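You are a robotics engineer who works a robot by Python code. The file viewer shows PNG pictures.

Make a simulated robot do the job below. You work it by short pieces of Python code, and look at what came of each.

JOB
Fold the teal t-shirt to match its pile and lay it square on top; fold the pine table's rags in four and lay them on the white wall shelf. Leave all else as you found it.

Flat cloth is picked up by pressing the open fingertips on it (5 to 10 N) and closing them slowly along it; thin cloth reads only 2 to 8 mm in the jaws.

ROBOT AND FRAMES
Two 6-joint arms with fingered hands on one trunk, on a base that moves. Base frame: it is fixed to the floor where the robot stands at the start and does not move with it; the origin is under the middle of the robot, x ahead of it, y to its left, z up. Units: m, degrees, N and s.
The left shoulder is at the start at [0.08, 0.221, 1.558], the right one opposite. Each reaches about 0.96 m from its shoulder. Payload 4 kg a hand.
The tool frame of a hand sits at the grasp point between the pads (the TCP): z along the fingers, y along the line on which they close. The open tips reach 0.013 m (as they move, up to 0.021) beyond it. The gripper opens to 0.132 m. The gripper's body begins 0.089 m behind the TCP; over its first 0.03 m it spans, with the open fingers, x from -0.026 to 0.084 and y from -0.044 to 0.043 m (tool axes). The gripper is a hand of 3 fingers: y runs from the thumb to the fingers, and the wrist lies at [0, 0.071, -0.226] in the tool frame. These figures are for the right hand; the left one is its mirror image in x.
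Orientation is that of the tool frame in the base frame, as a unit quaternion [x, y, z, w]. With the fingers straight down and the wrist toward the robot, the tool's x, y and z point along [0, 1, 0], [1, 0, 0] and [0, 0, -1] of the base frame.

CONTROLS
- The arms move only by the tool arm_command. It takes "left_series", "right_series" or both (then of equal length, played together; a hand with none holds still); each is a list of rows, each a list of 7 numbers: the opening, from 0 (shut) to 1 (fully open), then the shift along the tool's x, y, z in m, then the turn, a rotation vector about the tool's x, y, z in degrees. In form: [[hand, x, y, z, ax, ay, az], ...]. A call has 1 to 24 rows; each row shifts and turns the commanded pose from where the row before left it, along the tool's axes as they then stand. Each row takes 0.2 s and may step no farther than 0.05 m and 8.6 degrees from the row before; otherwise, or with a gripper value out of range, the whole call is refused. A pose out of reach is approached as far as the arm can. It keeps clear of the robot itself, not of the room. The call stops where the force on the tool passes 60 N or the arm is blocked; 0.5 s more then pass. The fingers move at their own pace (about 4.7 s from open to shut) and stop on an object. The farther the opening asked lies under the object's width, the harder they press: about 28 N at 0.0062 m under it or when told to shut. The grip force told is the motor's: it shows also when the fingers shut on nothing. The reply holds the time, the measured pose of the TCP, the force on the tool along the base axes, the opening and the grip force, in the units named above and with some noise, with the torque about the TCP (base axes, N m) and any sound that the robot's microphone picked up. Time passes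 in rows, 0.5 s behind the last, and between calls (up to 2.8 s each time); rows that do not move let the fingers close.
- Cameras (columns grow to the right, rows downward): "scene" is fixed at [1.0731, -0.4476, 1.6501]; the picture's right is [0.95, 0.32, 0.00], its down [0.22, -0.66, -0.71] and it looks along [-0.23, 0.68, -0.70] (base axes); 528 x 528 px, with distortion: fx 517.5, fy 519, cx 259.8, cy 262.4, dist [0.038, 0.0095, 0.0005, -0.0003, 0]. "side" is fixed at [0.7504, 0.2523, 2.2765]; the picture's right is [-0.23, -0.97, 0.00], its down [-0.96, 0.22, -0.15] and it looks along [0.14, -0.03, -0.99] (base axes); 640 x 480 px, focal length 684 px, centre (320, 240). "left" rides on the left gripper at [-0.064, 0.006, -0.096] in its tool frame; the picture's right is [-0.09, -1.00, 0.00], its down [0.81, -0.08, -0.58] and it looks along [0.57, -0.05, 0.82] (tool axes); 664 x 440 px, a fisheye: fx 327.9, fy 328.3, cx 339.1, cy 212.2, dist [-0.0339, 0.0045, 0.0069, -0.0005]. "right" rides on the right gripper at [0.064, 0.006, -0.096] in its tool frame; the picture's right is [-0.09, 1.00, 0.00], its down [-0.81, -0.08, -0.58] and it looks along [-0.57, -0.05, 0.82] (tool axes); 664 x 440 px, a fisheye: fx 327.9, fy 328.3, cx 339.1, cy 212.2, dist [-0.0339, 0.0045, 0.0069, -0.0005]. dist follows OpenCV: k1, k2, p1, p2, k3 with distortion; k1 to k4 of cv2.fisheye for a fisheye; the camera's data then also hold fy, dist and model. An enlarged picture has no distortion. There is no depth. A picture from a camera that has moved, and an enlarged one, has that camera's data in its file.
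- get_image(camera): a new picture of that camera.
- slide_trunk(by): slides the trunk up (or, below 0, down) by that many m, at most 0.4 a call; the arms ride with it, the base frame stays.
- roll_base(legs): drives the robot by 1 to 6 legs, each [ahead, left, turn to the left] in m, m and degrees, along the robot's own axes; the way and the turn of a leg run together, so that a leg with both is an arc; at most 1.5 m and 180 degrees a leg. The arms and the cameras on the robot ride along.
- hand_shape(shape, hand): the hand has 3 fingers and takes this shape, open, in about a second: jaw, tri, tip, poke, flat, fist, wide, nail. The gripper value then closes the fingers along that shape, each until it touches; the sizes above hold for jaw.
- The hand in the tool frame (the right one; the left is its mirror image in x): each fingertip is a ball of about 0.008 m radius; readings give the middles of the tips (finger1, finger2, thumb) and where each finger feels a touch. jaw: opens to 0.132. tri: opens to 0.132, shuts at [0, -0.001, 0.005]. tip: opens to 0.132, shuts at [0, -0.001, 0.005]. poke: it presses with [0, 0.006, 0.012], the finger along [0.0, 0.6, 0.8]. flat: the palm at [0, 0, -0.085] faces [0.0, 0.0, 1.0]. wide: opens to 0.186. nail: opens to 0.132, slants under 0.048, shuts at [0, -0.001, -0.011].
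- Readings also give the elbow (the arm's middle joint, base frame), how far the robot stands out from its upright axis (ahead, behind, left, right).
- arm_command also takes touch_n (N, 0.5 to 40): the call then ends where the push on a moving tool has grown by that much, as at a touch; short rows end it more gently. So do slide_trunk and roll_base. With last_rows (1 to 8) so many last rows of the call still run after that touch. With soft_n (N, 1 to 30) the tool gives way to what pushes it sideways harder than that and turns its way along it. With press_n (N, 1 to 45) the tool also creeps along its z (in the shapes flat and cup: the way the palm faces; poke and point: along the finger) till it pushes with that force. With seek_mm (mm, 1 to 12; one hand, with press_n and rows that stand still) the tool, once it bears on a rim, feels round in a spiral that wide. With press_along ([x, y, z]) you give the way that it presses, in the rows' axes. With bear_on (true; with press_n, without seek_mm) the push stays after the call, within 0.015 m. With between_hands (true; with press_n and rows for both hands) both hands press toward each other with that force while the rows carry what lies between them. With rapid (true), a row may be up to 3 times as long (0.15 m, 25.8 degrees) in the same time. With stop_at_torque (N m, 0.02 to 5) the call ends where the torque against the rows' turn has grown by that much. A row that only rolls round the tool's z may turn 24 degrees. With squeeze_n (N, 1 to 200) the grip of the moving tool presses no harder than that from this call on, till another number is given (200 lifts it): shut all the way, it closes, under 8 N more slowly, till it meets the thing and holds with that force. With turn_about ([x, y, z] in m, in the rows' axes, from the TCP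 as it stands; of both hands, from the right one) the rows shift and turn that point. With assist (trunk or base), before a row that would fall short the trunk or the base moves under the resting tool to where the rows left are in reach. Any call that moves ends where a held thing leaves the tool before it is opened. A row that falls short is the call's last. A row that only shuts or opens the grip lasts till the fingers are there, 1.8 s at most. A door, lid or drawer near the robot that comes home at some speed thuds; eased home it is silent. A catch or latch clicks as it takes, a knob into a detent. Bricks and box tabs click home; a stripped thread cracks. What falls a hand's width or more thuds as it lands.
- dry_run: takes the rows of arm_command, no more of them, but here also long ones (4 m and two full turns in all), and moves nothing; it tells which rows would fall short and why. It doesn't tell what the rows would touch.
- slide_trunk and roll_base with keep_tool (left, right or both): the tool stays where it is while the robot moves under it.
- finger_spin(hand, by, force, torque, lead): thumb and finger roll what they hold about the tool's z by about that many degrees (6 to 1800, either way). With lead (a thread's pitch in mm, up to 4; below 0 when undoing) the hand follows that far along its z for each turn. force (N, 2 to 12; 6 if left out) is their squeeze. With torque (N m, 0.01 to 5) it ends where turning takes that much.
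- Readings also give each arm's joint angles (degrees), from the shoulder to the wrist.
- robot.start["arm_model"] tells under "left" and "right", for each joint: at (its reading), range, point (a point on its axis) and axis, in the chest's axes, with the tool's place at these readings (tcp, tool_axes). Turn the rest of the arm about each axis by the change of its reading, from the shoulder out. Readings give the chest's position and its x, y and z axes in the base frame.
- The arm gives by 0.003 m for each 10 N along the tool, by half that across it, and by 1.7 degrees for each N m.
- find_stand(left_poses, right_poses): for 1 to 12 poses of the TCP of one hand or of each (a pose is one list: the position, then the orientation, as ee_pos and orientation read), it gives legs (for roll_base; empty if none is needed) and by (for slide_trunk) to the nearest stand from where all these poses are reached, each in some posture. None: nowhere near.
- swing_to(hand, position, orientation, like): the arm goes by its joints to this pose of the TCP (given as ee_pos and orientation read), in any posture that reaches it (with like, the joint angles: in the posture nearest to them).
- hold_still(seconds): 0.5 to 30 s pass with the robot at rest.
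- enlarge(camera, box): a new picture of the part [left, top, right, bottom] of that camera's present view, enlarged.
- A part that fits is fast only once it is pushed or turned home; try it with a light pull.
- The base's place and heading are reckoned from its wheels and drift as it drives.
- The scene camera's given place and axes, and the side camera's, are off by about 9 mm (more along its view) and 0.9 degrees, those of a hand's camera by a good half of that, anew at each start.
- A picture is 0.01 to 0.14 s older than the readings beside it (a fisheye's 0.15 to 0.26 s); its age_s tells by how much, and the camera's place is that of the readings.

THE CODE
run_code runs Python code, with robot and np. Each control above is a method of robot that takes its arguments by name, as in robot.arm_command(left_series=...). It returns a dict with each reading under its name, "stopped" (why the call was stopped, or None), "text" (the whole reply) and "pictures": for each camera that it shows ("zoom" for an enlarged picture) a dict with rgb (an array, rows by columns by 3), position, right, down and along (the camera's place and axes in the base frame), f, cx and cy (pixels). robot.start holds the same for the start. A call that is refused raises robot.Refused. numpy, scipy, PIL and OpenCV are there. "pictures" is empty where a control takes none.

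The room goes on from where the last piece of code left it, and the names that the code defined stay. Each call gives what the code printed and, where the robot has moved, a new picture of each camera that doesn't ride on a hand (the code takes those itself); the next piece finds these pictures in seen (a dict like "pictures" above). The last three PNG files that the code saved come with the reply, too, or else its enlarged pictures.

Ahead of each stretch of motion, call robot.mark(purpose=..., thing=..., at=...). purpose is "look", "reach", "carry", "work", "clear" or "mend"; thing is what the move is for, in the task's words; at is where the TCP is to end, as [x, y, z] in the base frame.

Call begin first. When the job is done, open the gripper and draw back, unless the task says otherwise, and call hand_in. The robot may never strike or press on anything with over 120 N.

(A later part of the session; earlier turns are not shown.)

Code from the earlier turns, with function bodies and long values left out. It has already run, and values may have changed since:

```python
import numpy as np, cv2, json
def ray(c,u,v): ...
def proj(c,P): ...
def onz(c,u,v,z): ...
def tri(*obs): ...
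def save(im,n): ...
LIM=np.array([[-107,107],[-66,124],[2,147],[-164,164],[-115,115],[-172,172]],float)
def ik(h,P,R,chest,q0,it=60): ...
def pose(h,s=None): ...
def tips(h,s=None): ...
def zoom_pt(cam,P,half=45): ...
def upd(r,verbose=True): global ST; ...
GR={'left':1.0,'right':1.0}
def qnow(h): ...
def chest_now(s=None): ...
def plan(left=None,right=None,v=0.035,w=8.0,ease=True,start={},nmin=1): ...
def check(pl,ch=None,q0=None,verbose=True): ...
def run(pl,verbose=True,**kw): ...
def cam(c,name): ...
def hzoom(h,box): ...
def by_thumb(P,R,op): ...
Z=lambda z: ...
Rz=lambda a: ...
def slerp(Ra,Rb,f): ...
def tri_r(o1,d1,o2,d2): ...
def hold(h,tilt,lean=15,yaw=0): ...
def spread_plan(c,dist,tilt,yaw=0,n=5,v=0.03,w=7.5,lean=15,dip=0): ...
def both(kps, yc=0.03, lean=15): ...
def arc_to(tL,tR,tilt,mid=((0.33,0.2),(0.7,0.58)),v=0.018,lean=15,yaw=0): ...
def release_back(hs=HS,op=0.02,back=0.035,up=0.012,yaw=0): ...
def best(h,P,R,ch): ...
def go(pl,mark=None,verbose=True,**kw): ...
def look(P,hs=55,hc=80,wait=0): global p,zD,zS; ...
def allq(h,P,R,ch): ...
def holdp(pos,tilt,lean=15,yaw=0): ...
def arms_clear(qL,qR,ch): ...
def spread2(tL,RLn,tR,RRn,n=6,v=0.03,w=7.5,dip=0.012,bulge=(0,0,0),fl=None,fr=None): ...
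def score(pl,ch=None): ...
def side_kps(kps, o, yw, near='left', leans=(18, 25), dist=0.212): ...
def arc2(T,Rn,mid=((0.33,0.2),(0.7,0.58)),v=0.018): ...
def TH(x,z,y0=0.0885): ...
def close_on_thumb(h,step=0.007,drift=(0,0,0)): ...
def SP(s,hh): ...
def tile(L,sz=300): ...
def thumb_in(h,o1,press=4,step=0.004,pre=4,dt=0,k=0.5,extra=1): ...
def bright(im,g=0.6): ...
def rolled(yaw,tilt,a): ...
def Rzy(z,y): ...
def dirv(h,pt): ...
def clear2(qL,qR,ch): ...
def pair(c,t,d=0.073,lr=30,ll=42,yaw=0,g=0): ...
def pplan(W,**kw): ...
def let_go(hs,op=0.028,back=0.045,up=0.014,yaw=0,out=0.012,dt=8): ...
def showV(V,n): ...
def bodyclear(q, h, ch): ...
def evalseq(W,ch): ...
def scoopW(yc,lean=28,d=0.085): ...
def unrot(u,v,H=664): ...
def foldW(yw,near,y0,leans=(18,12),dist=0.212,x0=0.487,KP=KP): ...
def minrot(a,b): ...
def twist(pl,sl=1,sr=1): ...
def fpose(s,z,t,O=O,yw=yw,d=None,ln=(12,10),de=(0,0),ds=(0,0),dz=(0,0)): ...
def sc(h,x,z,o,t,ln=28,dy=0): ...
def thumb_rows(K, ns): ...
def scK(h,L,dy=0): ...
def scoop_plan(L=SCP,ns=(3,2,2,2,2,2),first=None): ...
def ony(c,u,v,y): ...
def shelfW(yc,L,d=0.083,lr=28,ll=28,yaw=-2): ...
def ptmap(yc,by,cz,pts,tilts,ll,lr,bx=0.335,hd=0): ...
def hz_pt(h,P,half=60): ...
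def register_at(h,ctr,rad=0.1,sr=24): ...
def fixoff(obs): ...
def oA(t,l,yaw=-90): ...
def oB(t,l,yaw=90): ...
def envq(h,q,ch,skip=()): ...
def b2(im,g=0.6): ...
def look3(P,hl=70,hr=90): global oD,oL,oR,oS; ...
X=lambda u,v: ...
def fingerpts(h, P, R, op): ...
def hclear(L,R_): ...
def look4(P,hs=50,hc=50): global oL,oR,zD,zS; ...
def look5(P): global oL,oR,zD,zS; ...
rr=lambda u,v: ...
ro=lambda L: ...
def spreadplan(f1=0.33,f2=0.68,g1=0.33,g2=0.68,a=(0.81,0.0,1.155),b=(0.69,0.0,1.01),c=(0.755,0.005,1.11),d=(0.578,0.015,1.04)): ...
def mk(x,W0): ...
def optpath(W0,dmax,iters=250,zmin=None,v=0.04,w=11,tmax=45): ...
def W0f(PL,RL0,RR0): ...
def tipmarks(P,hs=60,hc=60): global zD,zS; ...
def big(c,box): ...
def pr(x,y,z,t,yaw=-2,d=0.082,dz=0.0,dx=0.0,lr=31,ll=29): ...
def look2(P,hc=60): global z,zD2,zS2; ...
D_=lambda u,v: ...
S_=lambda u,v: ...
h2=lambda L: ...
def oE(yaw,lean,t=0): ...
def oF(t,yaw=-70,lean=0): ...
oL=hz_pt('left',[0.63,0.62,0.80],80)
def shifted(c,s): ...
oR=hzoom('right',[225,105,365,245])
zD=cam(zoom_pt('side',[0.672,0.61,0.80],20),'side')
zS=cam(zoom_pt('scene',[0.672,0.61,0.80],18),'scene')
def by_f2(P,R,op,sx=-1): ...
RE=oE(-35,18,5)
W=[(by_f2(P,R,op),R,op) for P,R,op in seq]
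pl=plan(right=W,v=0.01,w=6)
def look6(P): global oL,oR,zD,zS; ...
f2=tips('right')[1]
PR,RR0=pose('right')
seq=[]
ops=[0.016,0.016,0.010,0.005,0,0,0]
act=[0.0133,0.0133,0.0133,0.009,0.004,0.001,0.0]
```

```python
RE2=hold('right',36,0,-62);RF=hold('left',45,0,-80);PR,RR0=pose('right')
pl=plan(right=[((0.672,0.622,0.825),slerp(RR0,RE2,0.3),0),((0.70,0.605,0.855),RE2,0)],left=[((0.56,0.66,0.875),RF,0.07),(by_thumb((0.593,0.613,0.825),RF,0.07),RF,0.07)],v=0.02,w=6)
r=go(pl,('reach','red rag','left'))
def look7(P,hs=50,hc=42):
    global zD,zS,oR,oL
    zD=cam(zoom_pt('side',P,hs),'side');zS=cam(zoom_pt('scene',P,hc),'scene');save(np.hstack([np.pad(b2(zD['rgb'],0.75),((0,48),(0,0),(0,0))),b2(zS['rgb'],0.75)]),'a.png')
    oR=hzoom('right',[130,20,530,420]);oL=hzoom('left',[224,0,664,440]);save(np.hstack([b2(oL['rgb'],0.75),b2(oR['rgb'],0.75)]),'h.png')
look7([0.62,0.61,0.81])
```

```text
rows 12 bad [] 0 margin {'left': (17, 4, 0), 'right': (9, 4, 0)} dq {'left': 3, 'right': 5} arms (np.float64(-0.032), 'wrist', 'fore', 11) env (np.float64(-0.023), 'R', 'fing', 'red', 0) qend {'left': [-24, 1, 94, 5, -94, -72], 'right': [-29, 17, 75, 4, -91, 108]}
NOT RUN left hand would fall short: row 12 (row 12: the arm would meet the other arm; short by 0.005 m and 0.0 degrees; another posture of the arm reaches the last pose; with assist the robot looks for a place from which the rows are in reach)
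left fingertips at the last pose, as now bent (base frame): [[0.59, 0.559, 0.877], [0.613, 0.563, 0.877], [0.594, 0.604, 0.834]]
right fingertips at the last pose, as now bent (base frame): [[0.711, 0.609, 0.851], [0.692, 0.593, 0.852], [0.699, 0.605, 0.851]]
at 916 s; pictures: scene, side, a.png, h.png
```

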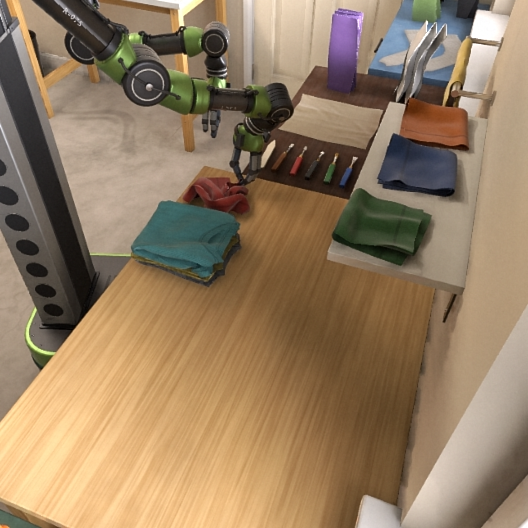

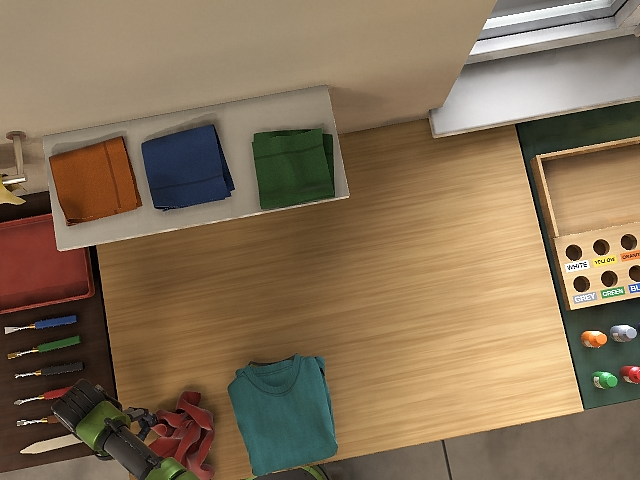

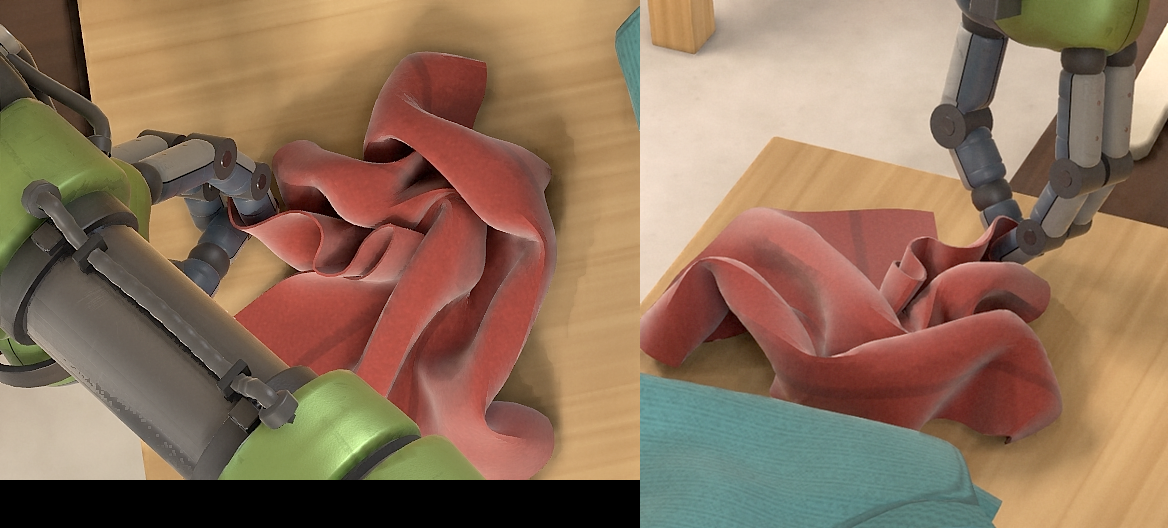

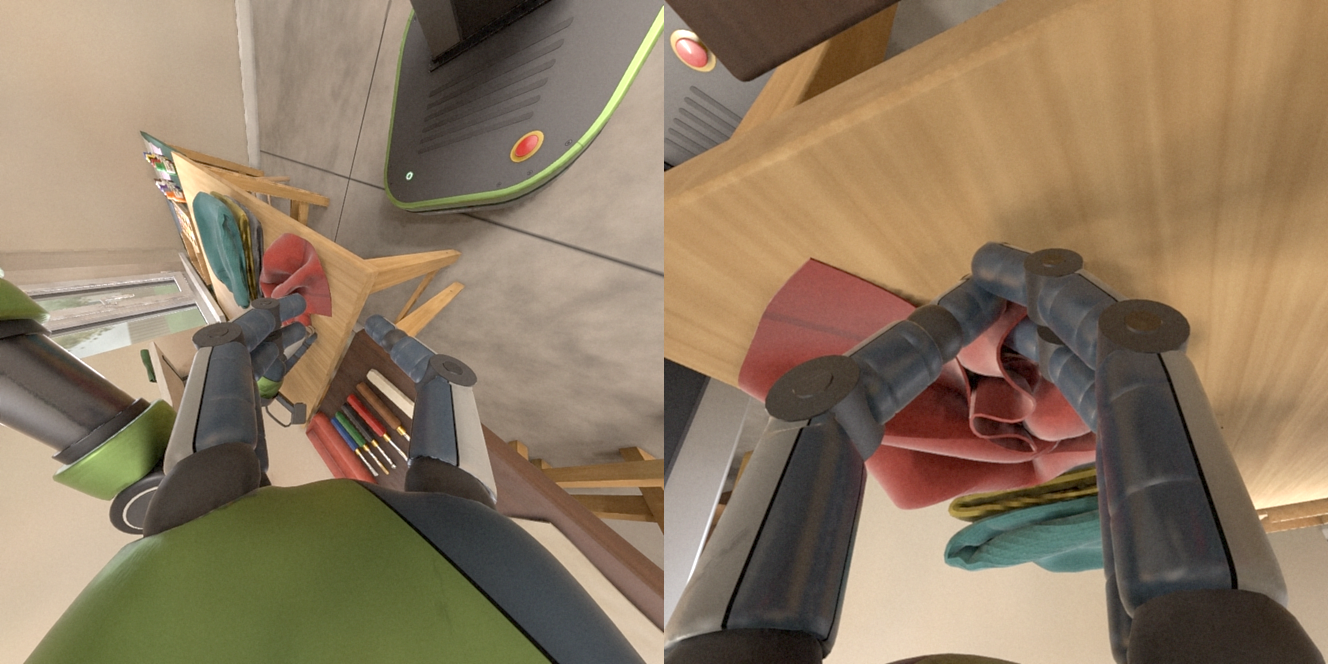

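```python
import inspect
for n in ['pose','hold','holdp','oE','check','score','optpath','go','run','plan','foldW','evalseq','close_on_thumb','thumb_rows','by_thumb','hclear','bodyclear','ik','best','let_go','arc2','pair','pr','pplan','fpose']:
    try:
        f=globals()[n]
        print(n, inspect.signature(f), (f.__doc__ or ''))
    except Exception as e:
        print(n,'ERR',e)
for c in ['scene','side','left','right']:
    r=robot.get_image(camera=c)
    print(c, r['pictures'].keys())
print(r['text'])
```

```text
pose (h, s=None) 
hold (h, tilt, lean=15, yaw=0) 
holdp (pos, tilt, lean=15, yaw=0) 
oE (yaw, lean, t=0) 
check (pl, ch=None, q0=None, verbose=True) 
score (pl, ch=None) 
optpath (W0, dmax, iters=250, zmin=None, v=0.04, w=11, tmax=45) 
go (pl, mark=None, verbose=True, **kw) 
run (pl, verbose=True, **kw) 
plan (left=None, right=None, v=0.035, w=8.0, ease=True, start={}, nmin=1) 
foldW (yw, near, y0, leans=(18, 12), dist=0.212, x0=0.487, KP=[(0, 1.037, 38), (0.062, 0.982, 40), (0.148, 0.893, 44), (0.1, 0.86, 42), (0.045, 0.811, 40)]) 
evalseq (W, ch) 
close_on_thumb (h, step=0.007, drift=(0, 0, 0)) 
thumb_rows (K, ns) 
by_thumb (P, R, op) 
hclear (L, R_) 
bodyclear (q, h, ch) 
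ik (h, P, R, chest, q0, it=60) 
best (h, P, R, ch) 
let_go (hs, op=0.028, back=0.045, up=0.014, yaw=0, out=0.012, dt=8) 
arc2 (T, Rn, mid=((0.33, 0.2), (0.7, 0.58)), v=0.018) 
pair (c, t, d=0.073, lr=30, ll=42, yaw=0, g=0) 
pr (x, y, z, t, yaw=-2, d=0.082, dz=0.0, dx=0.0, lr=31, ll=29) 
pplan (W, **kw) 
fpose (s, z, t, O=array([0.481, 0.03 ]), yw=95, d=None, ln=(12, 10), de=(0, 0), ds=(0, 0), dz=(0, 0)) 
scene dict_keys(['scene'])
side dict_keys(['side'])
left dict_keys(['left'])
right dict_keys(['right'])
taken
at 916 s; pictures: none, as the robot has not moved
```

```python
from PIL import Image
for c in ['scene','left','right']:
    r=robot.get_image(camera=c)
    Image.fromarray(r['pictures'][c]['rgb']).save(f'/tmp/{c}.png')
print(pose('left'),pose('right'))
```

```text
(array([0.5307, 0.7345, 0.8736]), array([[ 0.9841,  0.1244,  0.1267],
       [ 0.1775, -0.6979, -0.6938],
       [ 0.0021,  0.7053, -0.7089]])) (array([0.6626, 0.6291, 0.8017]), array([[ 0.3118,  0.9498, -0.0238],
       [ 0.8973, -0.3026, -0.3213],
       [-0.3124,  0.0789, -0.9467]]))
at 916 s; pictures: scene.png, left.png, right.png
```

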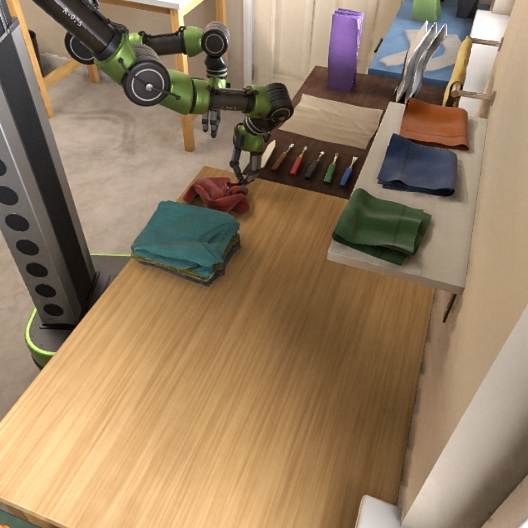

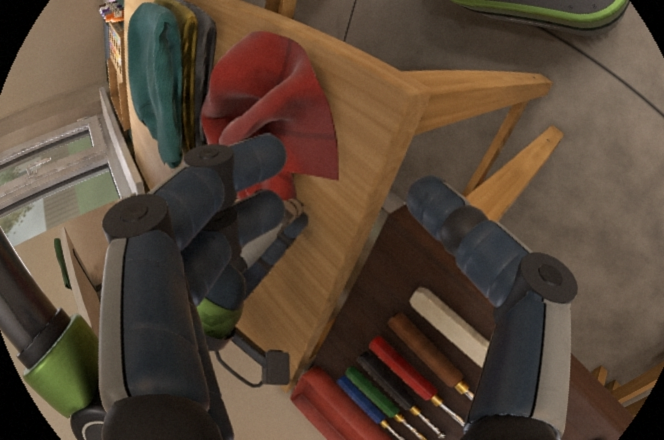

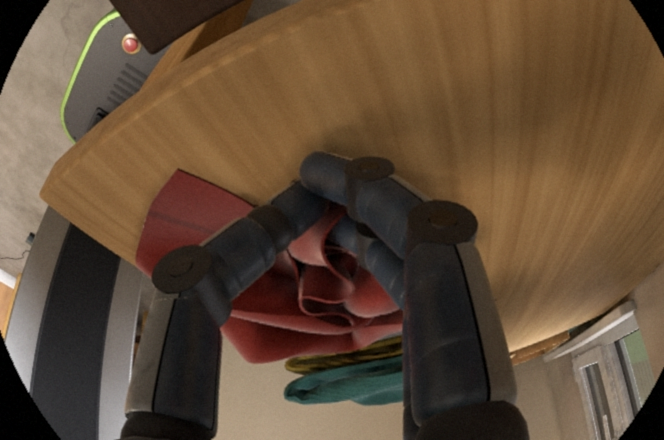

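```python
print(LIM)
look7([0.62,0.58,0.79],hs=70,hc=55)
```

```text
[[-107.  107.]
 [ -66.  124.]
 [   2.  147.]
 [-164.  164.]
 [-115.  115.]
 [-172.  172.]]
at 916 s; pictures: a.png, h.png
```

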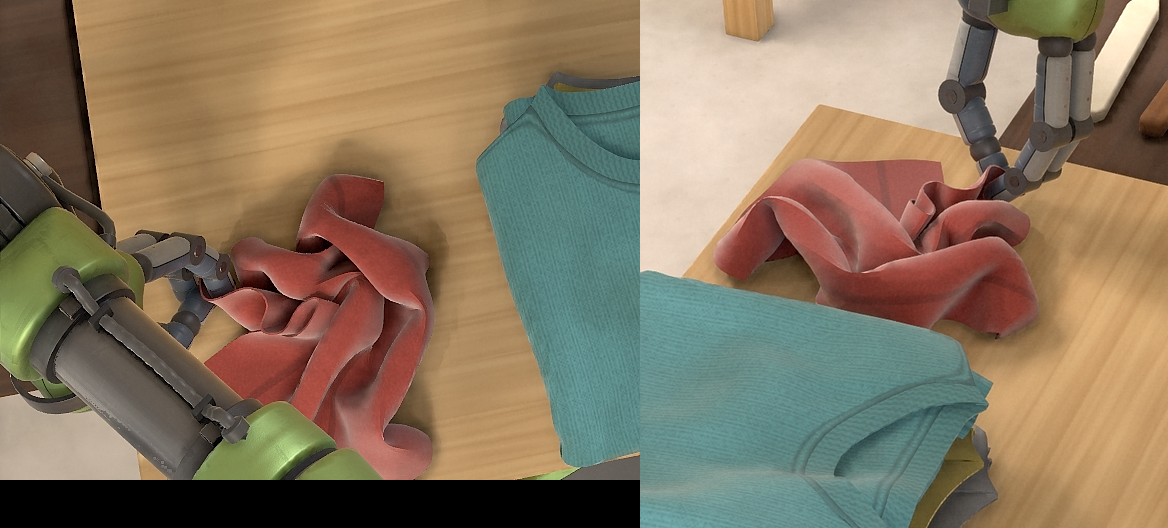

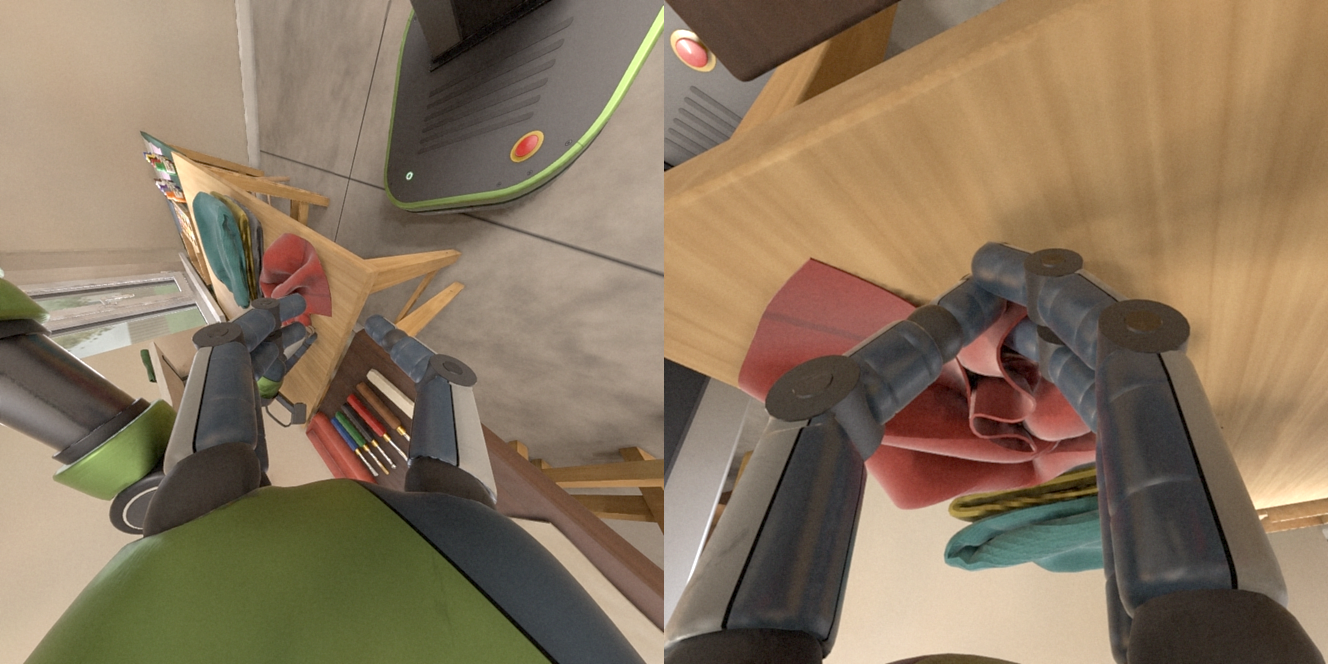

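```python
cL=cam(robot.get_image(camera='left')['pictures']['left'],'left');cR_=cam(robot.get_image(camera='right')['pictures']['right'],'right');cS=cam(robot.get_image(camera='scene')['pictures']['scene'],'scene')
print('F',tri((cL,338,180),(cR_,178,168)), 'tablecorner',tri((cL,428,97),(cR_,47,181)),'dark corner',tri((cL,403,205),(cR_,152,53)))
print('left edge',[onz(cL,u,v,0.782).round(3) for u,v in ((395,160),(350,260),(300,360))])
def by_fing(P,R,op): return np.array(P,float)-R@np.array([0,0.008+op/2,0.005])
ch=chest_now();res=[]
for lt,ly,op in ((35,-82,0.11),(38,-75,0.11),(32,-85,0.10)):
  RL=hold('left',lt,0,ly);PL=by_fing([0.595,0.614,0.79],RL,op)
  qL,e=ik('left',PL,RL,ch,qnow('left'));print(lt,ly,op,'TCP',PL.round(3),'thumb',(PL+RL@[0,-op/2-0.009,0.004]).round(3),qL.round(),round(e,4))
  for yw_,ln,t in ((-19,18,5),(-35,15,15),(-50,15,20),(-50,25,20),(-35,0,15),(-65,25,20)):
    RR=oE(yw_,ln,t);PR=np.array([0.715,0.595,0.835]);qR,e=ik('right',PR,RR,ch,qnow('right'))
    print('   ',yw_,ln,t,qR.round(),round(e,4),clear2(qL,qR,ch),hclear((PL,RL,op),(PR,RR,0))[0])
```

```text
F (array([0.6128, 0.6564, 0.7816]), [0.0003, 0.0003]) tablecorner (array([0.5211, 0.6929, 0.7675]), [0.0035, 0.0035]) dark corner (array([0.6194, 0.6995, 0.7474]), [0.0022, 0.0022])
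left edge [array([0.566, 0.698, 0.782]), array([0.677, 0.692, 0.782]), array([0.963, 0.675, 0.782])]
35 -82 0.11 TCP [0.587 0.668 0.758] thumb [0.58  0.718 0.718] [-17.   2.  79.  -5. -81. -81.] 0.0
    -19 18 5 [ -19.   33.   45.   20. -112.   62.] 0.0002 (np.float64(0.063), 'fing', 'fing') (0.0431, 'f1p', 'tp')
    -35 15 15 [ -20.   27.   58.   20. -106.   77.] 0.0 (np.float64(0.058), 'fing', 'fing') (0.0431, 'f1p', 'tp')
    -50 15 20 [ -20.   27.   58.   20. -100.   90.] 0.0 (np.float64(0.063), 'fing', 'fing') (0.0524, 'f1p', 'tp')
    -50 25 20 [ -20.   37.   37.   19. -100.   91.] 0.0001 (np.float64(0.066), 'fing', 'fing') (0.0549, 'f1p', 'tp')
    -35 0 15 [ -17.   16.   75.   24. -100.   72.] 0.0002 (np.float64(0.056), 'fing', 'fing') (0.0394, 'f1p', 'tp')
    -65 25 20 [-18.  38.  36.  24. -95. 102.] 0.0001 (np.float64(0.08), 'fing', 'fing') (0.0704, 'f1p', 'tp')
38 -75 0.11 TCP [0.581 0.665 0.755] thumb [0.569 0.711 0.713] [-16.  -1.  80.  -2. -80. -75.] 0.0
    -19 18 5 [ -19.   33.   45.   20. -112.   62.] 0.0002 (np.float64(0.069), 'fing', 'fing') (0.0451, 'f1p', 'tp')
    -35 15 15 [ -20.   27.   58.   20. -106.   77.] 0.0 (np.float64(0.064), 'fing', 'fing') (0.0448, 'f1p', 'tp')
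    -50 15 20 [ -20.   27.   58.   20. -100.   90.] 0.0 (np.float64(0.069), 'fing', 'fing') (0.0547, 'f1p', 'tp')
    -50 25 20 [ -20.   37.   37.   19. -100.   91.] 0.0001 (np.float64(0.071), 'fing', 'fing') (0.0574, 'f1p', 'tp')
    -35 0 15 [ -17.   16.   75.   24. -100.   72.] 0.0002 (np.float64(0.062), 'fing', 'fing') (0.0411, 'f1p', 'tp')
    -65 25 20 [-18.  38.  36.  24. -95. 102.] 0.0001 (np.float64(0.086), 'fing', 'fing') (0.0728, 'f1p', 'tm')
32 -85 0.1 TCP [0.59  0.666 0.764] thumb [0.586 0.713 0.729] [-19.   3.  79.  -8. -83. -82.] 0.0
    -19 18 5 [ -19.   33.   45.   20. -112.   62.] 0.0002 (np.float64(0.057), 'fing', 'fing') (0.0416, 'f1p', 'tp')
    -35 15 15 [ -20.   27.   58.   20. -106.   77.] 0.0 (np.float64(0.053), 'fing', 'fing') (0.0414, 'f1p', 'tp')
    -50 15 20 [ -20.   27.   58.   20. -100.   90.] 0.0 (np.float64(0.059), 'fing', 'fing') (0.0507, 'f1p', 'tp')
    -50 25 20 [ -20.   37.   37.   19. -100.   91.] 0.0001 (np.float64(0.062), 'fing', 'fing') (0.0531, 'f1p', 'tp')
    -35 0 15 [ -17.   16.   75.   24. -100.   72.] 0.0002 (np.float64(0.05), 'fing', 'fing') (0.038, 'f1p', 'tp')
    -65 25 20 [-18.  38.  36.  24. -95. 102.] 0.0001 (np.float64(0.076), 'fing', 'fing') (0.0685, 'f1p', 'tp')
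at 916 s; pictures: none, as the robot has not moved
```

```python
RL=hold('left',35,0,-82);op=0.11;RR=oE(-50,15,20)
P0L,R0L=pose('left');P0R,R0R=pose('right')
pl=plan(left=[(P0L+[0.02,-0.015,-0.025],slerp(R0L,RL,0.5),0.075/0.132),(by_fing([0.596,0.618,0.818],RL,op),RL,op/0.132)],
        right=[(np.array([0.682,0.619,0.828]),slerp(R0R,RR,0.4),0),(np.array([0.715,0.597,0.842]),RR,0)],v=0.014,w=5)
print(min(hclear((a[0],a[1],a[2]*0.132),(b[0],b[1],0))[0] for a,b in zip(pl['left'],pl['right'])))
r=go(pl,('reach','red rag, second corner','left'))
if r: look7([0.62,0.61,0.79],hs=70,hc=55)
```

```text
(0.0479, 'f1d', 'tp')
rows 11 bad [] 0 margin {'left': (17, 4, 0), 'right': (8, 4, 1)} dq {'left': 3, 'right': 4} arms (np.float64(0.057), 'fing', 'fing', 8) env (np.float64(-0.02), 'L', 'fing', 'red', 9) qend {'left': [-17, 1, 84, -5, -86, -82], 'right': [-20, 27, 59, 20, -101, 91]}
t 918.6 stopped None
  left [0.5879 0.671  0.7861] F [-0.8, 1.1, -0.6] open 0.1319 ff 0.0 q [-16.7, 0.4, 0.0, 85.2, -4.9, -86.4, -81.9]
  right [0.7148 0.5962 0.842 ] F [-0.4, -0.8, -0.5] open 0.0 ff 28.5 q [-20.5, 25.6, 0.0, 61.1, 19.6, -101.7, 91.3]
  >> ["left joints allow a turn about the tool's z of: [80.0, -70.0]", "right joints allow a turn about the tool's z of: [80.0, -40.0]"]
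at 919 s; pictures: scene, side, a.png, h.png
```

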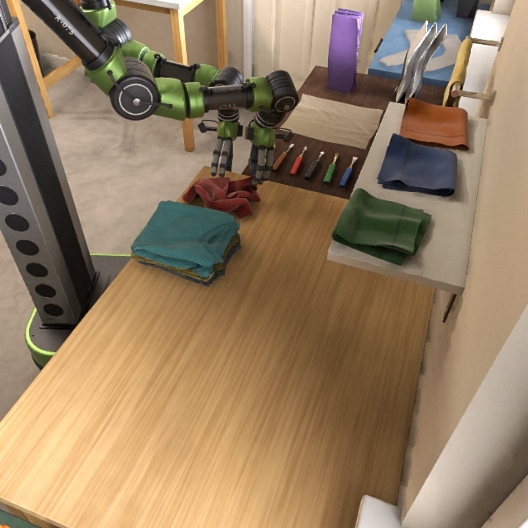

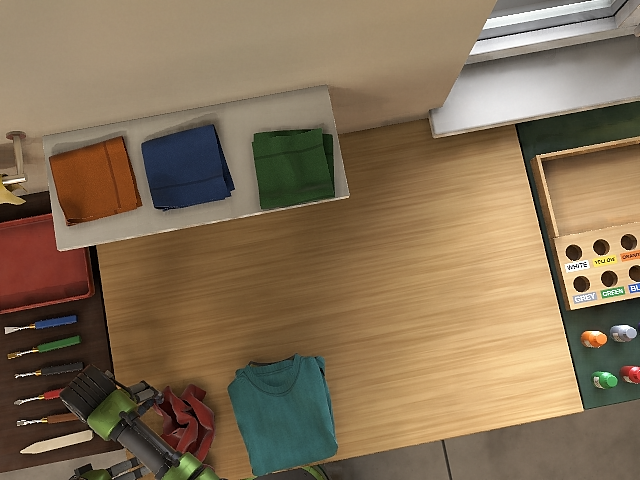

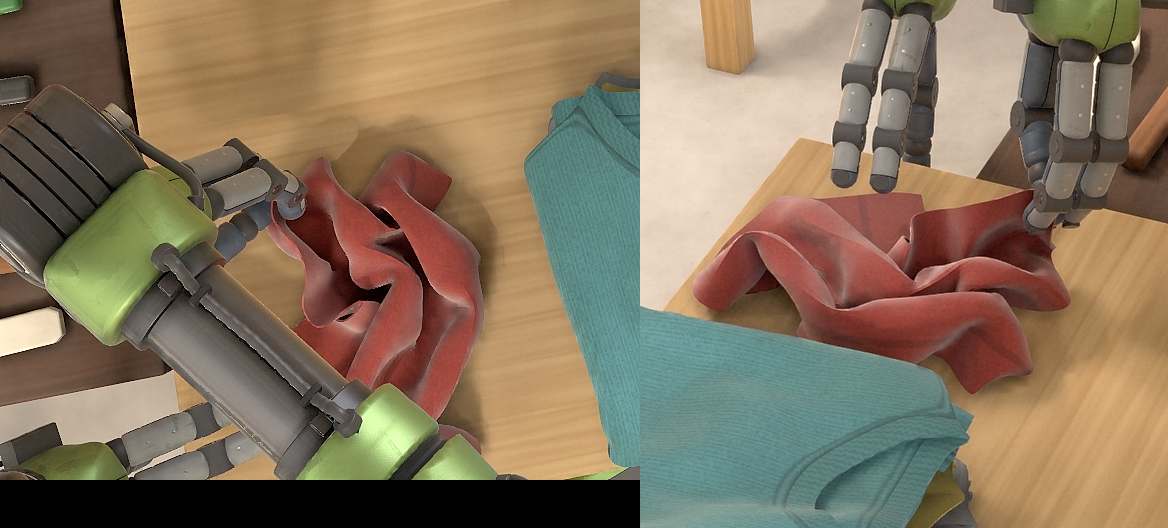

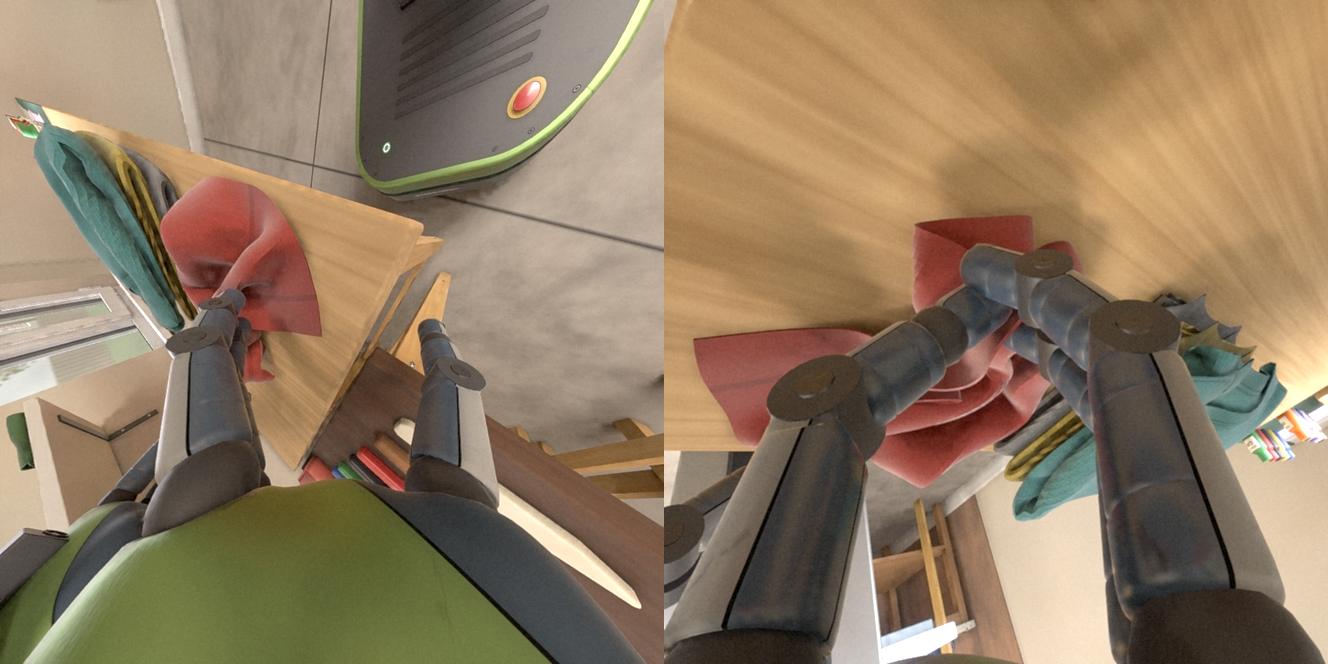

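```python
print(GR, tips('left').round(4))
print('F',tri((oL,321,336),(oR,693-664,338),(zS,920-640,193)))
print('F edges',[onz(oL,u,v,0.783).round(3) for u,v in ((321,336),(250,330),(313,280),(298,245))])
print('table edge',[onz(oL,u,v,0.782).round(3) for u,v in ((419,224),(385,300),(350,365),(300,460))])
z=hz_pt('left',[0.595,0.625,0.785],75);im=b2(z['rgb'],0.8).copy()
for P in ([0.608,0.618,0.783],[0.584,0.615,0.783]):
    u,v=proj(z,P)[0];cv2.circle(im,(int(u),int(v)),8,(0,255,0),1)
save(im,'h.png')
```

```text
{'left': 1.0, 'right': 0.0} [[0.5856 0.6072 0.8241]
 [0.6089 0.6097 0.8246]
 [0.5797 0.7295 0.7389]]
F (array([0.6117, 0.6569, 0.7825]), [0.0004, 0.0005, 0.0003])
F edges [array([0.611, 0.657, 0.783]), array([0.682, 0.537, 0.783]), array([0.566, 0.64 , 0.783]), array([0.547, 0.622, 0.783])]
table edge [array([0.519, 0.694, 0.782]), array([0.557, 0.694, 0.782]), array([0.622, 0.691, 0.782]), array([1.029, 0.673, 0.782])]
at 919 s; pictures: h.png
```

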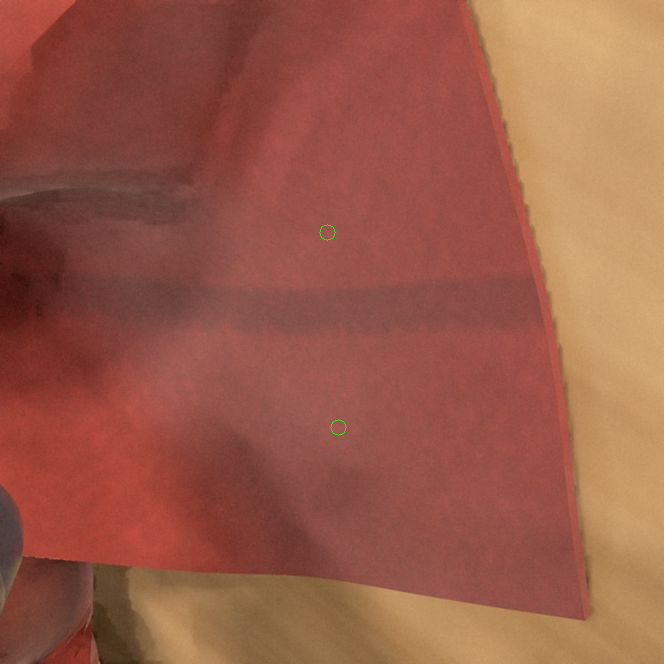

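```python
P,R=pose('left');t=tips('left')[:2].mean(0)
d=np.array([0.5965,0.6115,0.797])-t
robot.mark(purpose='reach',thing='red rag, second corner',at=(P+d+[0,0,-0.006]).round(3).tolist())
seq=[(P+d*f,R,1.0) for f in (0.25,0.55,0.8,1.0)]+[(P+d+Z(-0.003*i),R,1.0) for i in range(1,5)]
r=run({'left':seq},touch_n=3.5)
print(tips('left').round(4), r['left_force'] if 'left_force' in r else [k for k in r if 'force' in k])
```

```text
t 921.6 stopped stopped in row 8 (left hand): the force on the tool changed by as much as was asked; the commanded pose now lies on the row's line, as far along as the tool got
  left [0.588  0.6741 0.7489] F [-0.2, 1.5, 2.0] open 0.1319 ff 0.1 q [-15.8, 1.9, 0.0, 77.0, -4.3, -79.5, -82.3]
  right [0.7148 0.5963 0.8421] F [-0.7, -0.8, 0.1] open 0.0 ff 28.0 q [-20.5, 25.7, 0.0, 61.0, 19.6, -101.7, 91.3]
  >> ["left joints allow a turn about the tool's z of: [70.0, -270.0]", "stopped in row 8 (left hand): the force on the tool changed by as much as was asked; the commanded pose now lies on the row's line, as far along as the tool got"]
[[0.5847 0.609  0.7884]
 [0.6092 0.6127 0.7887]
 [0.58   0.7321 0.701 ]] ['left_contact_force', 'left_finger_force', 'right_contact_force', 'right_finger_force']
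at 922 s; pictures: scene, side
```

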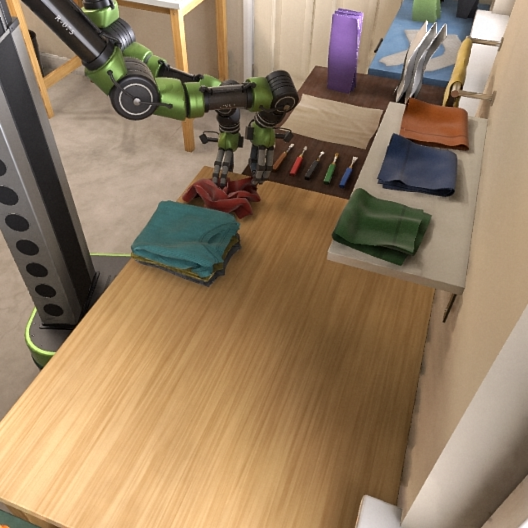

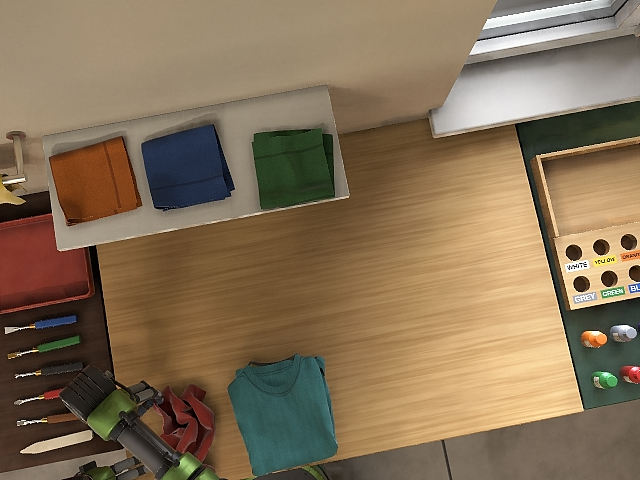

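```python
P,R=pose('left');d=np.array([-0.028,0.072,0])
robot.mark(purpose='work',thing='red rag, slide the second corner over the table edge',at=(P+d).round(3).tolist())
fs=[0.03,0.1,0.2,0.32,0.44,0.56,0.68,0.8,0.9,0.97,1.0];dl=R.T@d
rows=[[1.0]+(dl*(b-a)).tolist()+[0,0,0] for a,b in zip([0]+fs[:-1],fs)]
r=upd(robot.arm_command(left_series=rows,press_n=3.5,press_along=(R.T@np.array([0,0,-1.])).tolist()))
print(tips('left').round(4))
look7([0.60,0.64,0.79],hs=70,hc=50)
```

```text
t 924.2 stopped None
  left [0.5608 0.7458 0.7498] F [-0.5, 0.0, 2.7] open 0.1319 ff 0.0 q [-4.4, -1.2, 0.0, 80.6, -4.4, -79.0, -93.8]
  right [0.7147 0.5964 0.8421] F [-1.1, -0.7, 0.0] open 0.0 ff 27.7 q [-20.5, 25.7, 0.0, 61.0, 19.6, -101.7, 91.3]
[[0.5576 0.6821 0.7886]
 [0.5815 0.6847 0.7887]
 [0.5529 0.8039 0.702 ]]
at 924 s; pictures: scene, side, a.png, h.png
```

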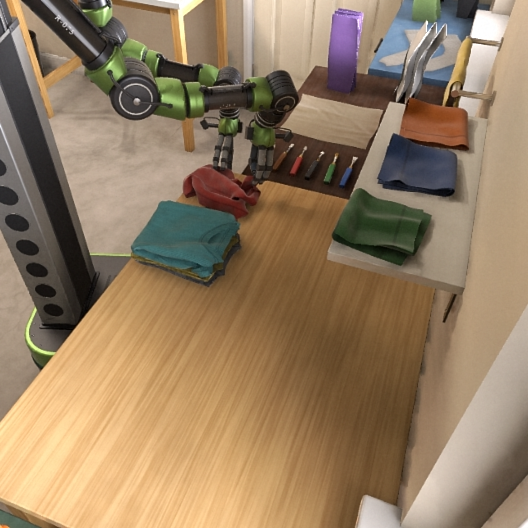

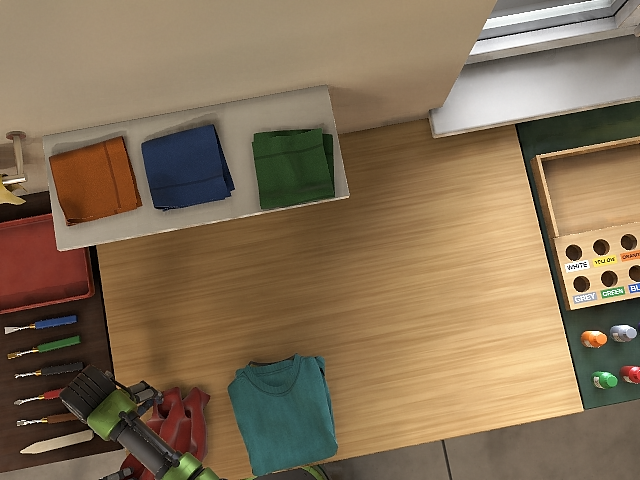

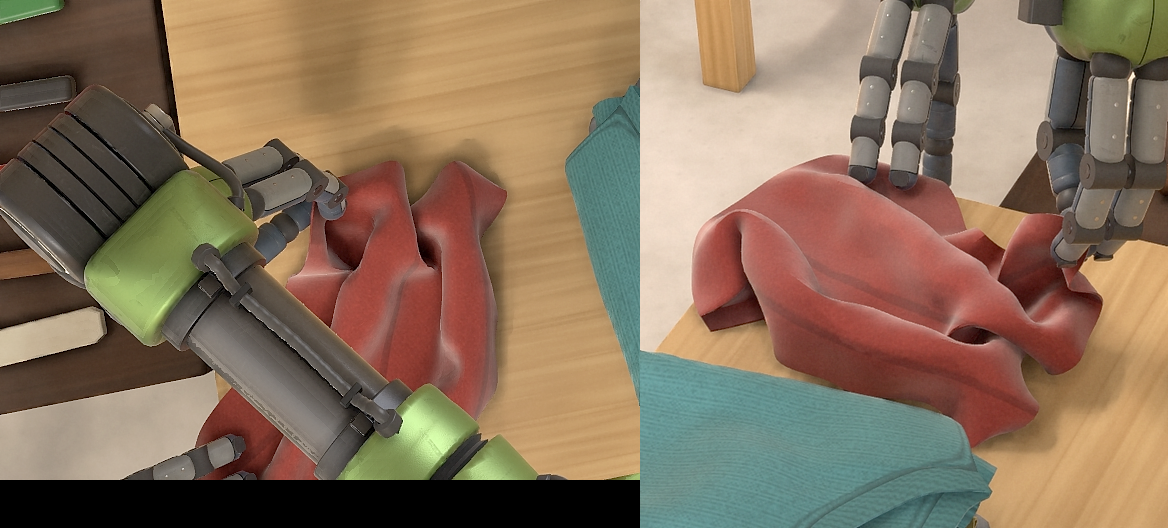

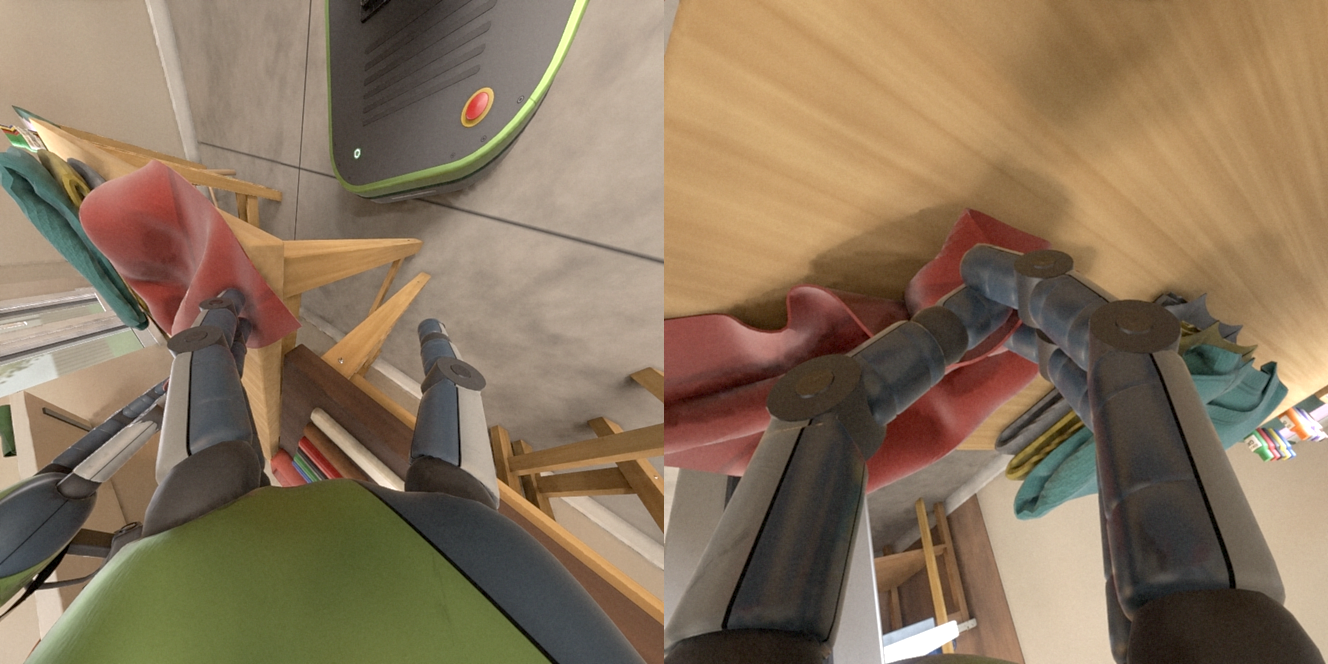

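```python
z=hzoom('left',[330,140,460,270]);zD=cam(zoom_pt('side',[0.58,0.70,0.78],24),'side');save(np.hstack([b2(z['rgb'],0.8),np.pad(b2(zD['rgb'],0.7),((0,184),(0,0),(0,0)))]),'h.png')
o,d=ray(oL,301,325)
for s in np.arange(0.11,0.17,0.01): 
    p=o+d*s;print(p.round(3),np.linalg.norm(p-[0.5815,0.6847,0.782]).round(3),proj(zD,p)[0].round()+[664,0])
```

```text
[0.561 0.729 0.772] 0.05 [803. 507.]
[0.567 0.724 0.766] 0.045 [830. 466.]
[0.573 0.719 0.76 ] 0.041 [857. 425.]
[0.58  0.713 0.754] 0.04 [884. 384.]
[0.586 0.708 0.748] 0.041 [911. 344.]
[0.592 0.703 0.742] 0.045 [937. 304.]
[0.598 0.698 0.737] 0.05 [963. 265.]
at 924 s; pictures: h.png
```

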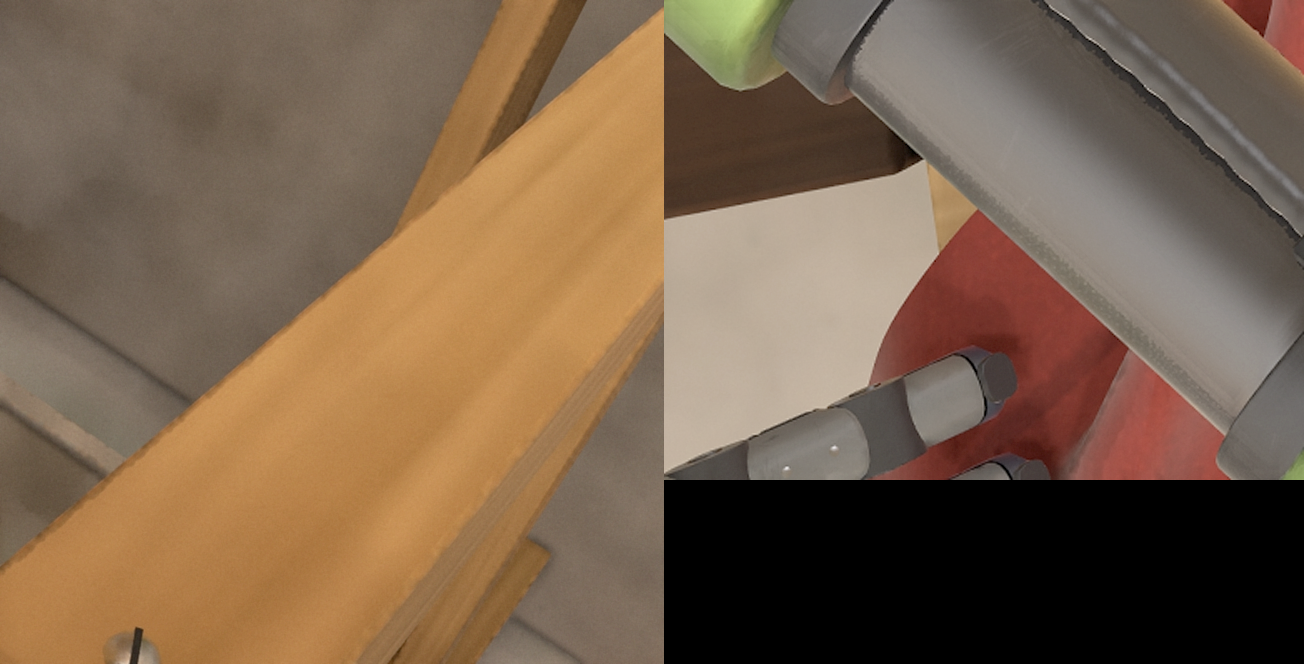

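```python
P,R=pose('left');t0=tips('left')[2]
K=[(t0,R,0.132),(np.array([0.555,0.797,0.717]),hold('left',38,0,-83),0.122),(np.array([0.564,0.760,0.720]),hold('left',51,0,-88),0.098),(np.array([0.572,0.722,0.722]),hold('left',61,0,-92),0.084),(np.array([0.574,0.7045,0.730]),hold('left',64,0,-94),0.075),
   (np.array([0.574,0.7035,0.750]),hold('left',64,0,-94),0.06),(np.array([0.574,0.7035,0.772]),hold('left',60,0,-94),0.047),(np.array([0.573,0.702,0.785]),hold('left',56,0,-94),0.037)]
seq=thumb_rows(K,[3,5,4,3,3,3,3])
for P_,R_,g in seq: print((P_+R_@[0,0.008+g*0.066,0.005]).round(3),(P_+R_@[0,-0.009-g*0.066,0.004]).round(3),end=' | ')
print()
ok,q=check({'left':seq})
```

```text
[0.569 0.684 0.793] [0.554 0.801 0.707] | [0.569 0.686 0.798] [0.554 0.799 0.713] | [0.569 0.687 0.802] [0.555 0.796 0.718] | [0.568 0.687 0.805] [0.557 0.789 0.718] | [0.567 0.687 0.807] [0.559 0.781 0.719] | [0.567 0.687 0.808] [0.56  0.774 0.72 ] | [0.567 0.686 0.809] [0.562 0.767 0.72 ] | [0.567 0.686 0.81 ] [0.564 0.759 0.721] | [0.567 0.683 0.81 ] [0.566 0.75  0.721] | [0.568 0.679 0.811] [0.568 0.741 0.722] | [0.569 0.676 0.811] [0.57  0.731 0.722] | [0.57  0.672 0.811] [0.572 0.722 0.723] | [0.57  0.669 0.811] [0.573 0.716 0.725] | [0.571 0.666 0.812] [0.573 0.71  0.728] | [0.571 0.663 0.813] [0.574 0.704 0.731] | [0.571 0.665 0.816] [0.574 0.704 0.738] | [0.571 0.667 0.818] [0.574 0.703 0.744] | [0.572 0.668 0.82 ] [0.574 0.703 0.751] | [0.572 0.669 0.822] [0.574 0.703 0.758] | [0.572 0.669 0.825] [0.574 0.703 0.766] | [0.572 0.67  0.828] [0.574 0.703 0.773] | [0.571 0.67  0.828] [0.574 0.703 0.777] | [0.571 0.67  0.829] [0.573 0.702 0.781] | [0.571 0.671 0.83 ] [0.573 0.702 0.786] | 
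rows 24 bad [] 0 margin {'left': (28, 4, 22)} dq {'left': 3} arms (np.float64(0.08), 'fing', 'fing', 23) env (np.float64(-0.006), 'R', 'fing', 'red', 0) qend {'left': [-3, 4, 78, 15, -87, -109]}
at 924 s; pictures: none, as the robot has not moved
```

```python
robot.mark(purpose='reach',thing='red rag, second corner',at=seq[-1][0].round(3).tolist())
r=run({'left':seq})
print(tips('left').round(4))
oL=hzoom('left',[250,130,430,310]);zS=cam(zoom_pt('scene',[0.575,0.70,0.79],22),'scene');zD=cam(zoom_pt('side',[0.58,0.70,0.78],24),'side')
save(b2(oL['rgb'],0.8),'h.png');save(np.hstack([np.pad(b2(zD['rgb'],0.7),((0,48),(0,0),(0,0))),b2(zS['rgb'],0.7)]),'a.png')
```

```text
t 929.7 stopped None
  left [0.5711 0.6895 0.8081] F [-0.4, 2.4, -0.5] open 0.0376 ff 0.0 q [-3.1, 3.1, 0.0, 79.2, 14.8, -87.1, -109.2]
  right [0.7148 0.5965 0.8419] F [-0.6, -0.7, -0.3] open 0.0 ff 28.3 q [-20.5, 25.6, 0.0, 61.0, 19.6, -101.7, 91.3]
  >> ["left joints allow a turn about the tool's z of: [50.0, -50.0]"]
[[0.5578 0.6718 0.8271]
 [0.5813 0.6695 0.8267]
 [0.5725 0.7012 0.7836]]
at 930 s; pictures: scene, side, h.png, a.png
```

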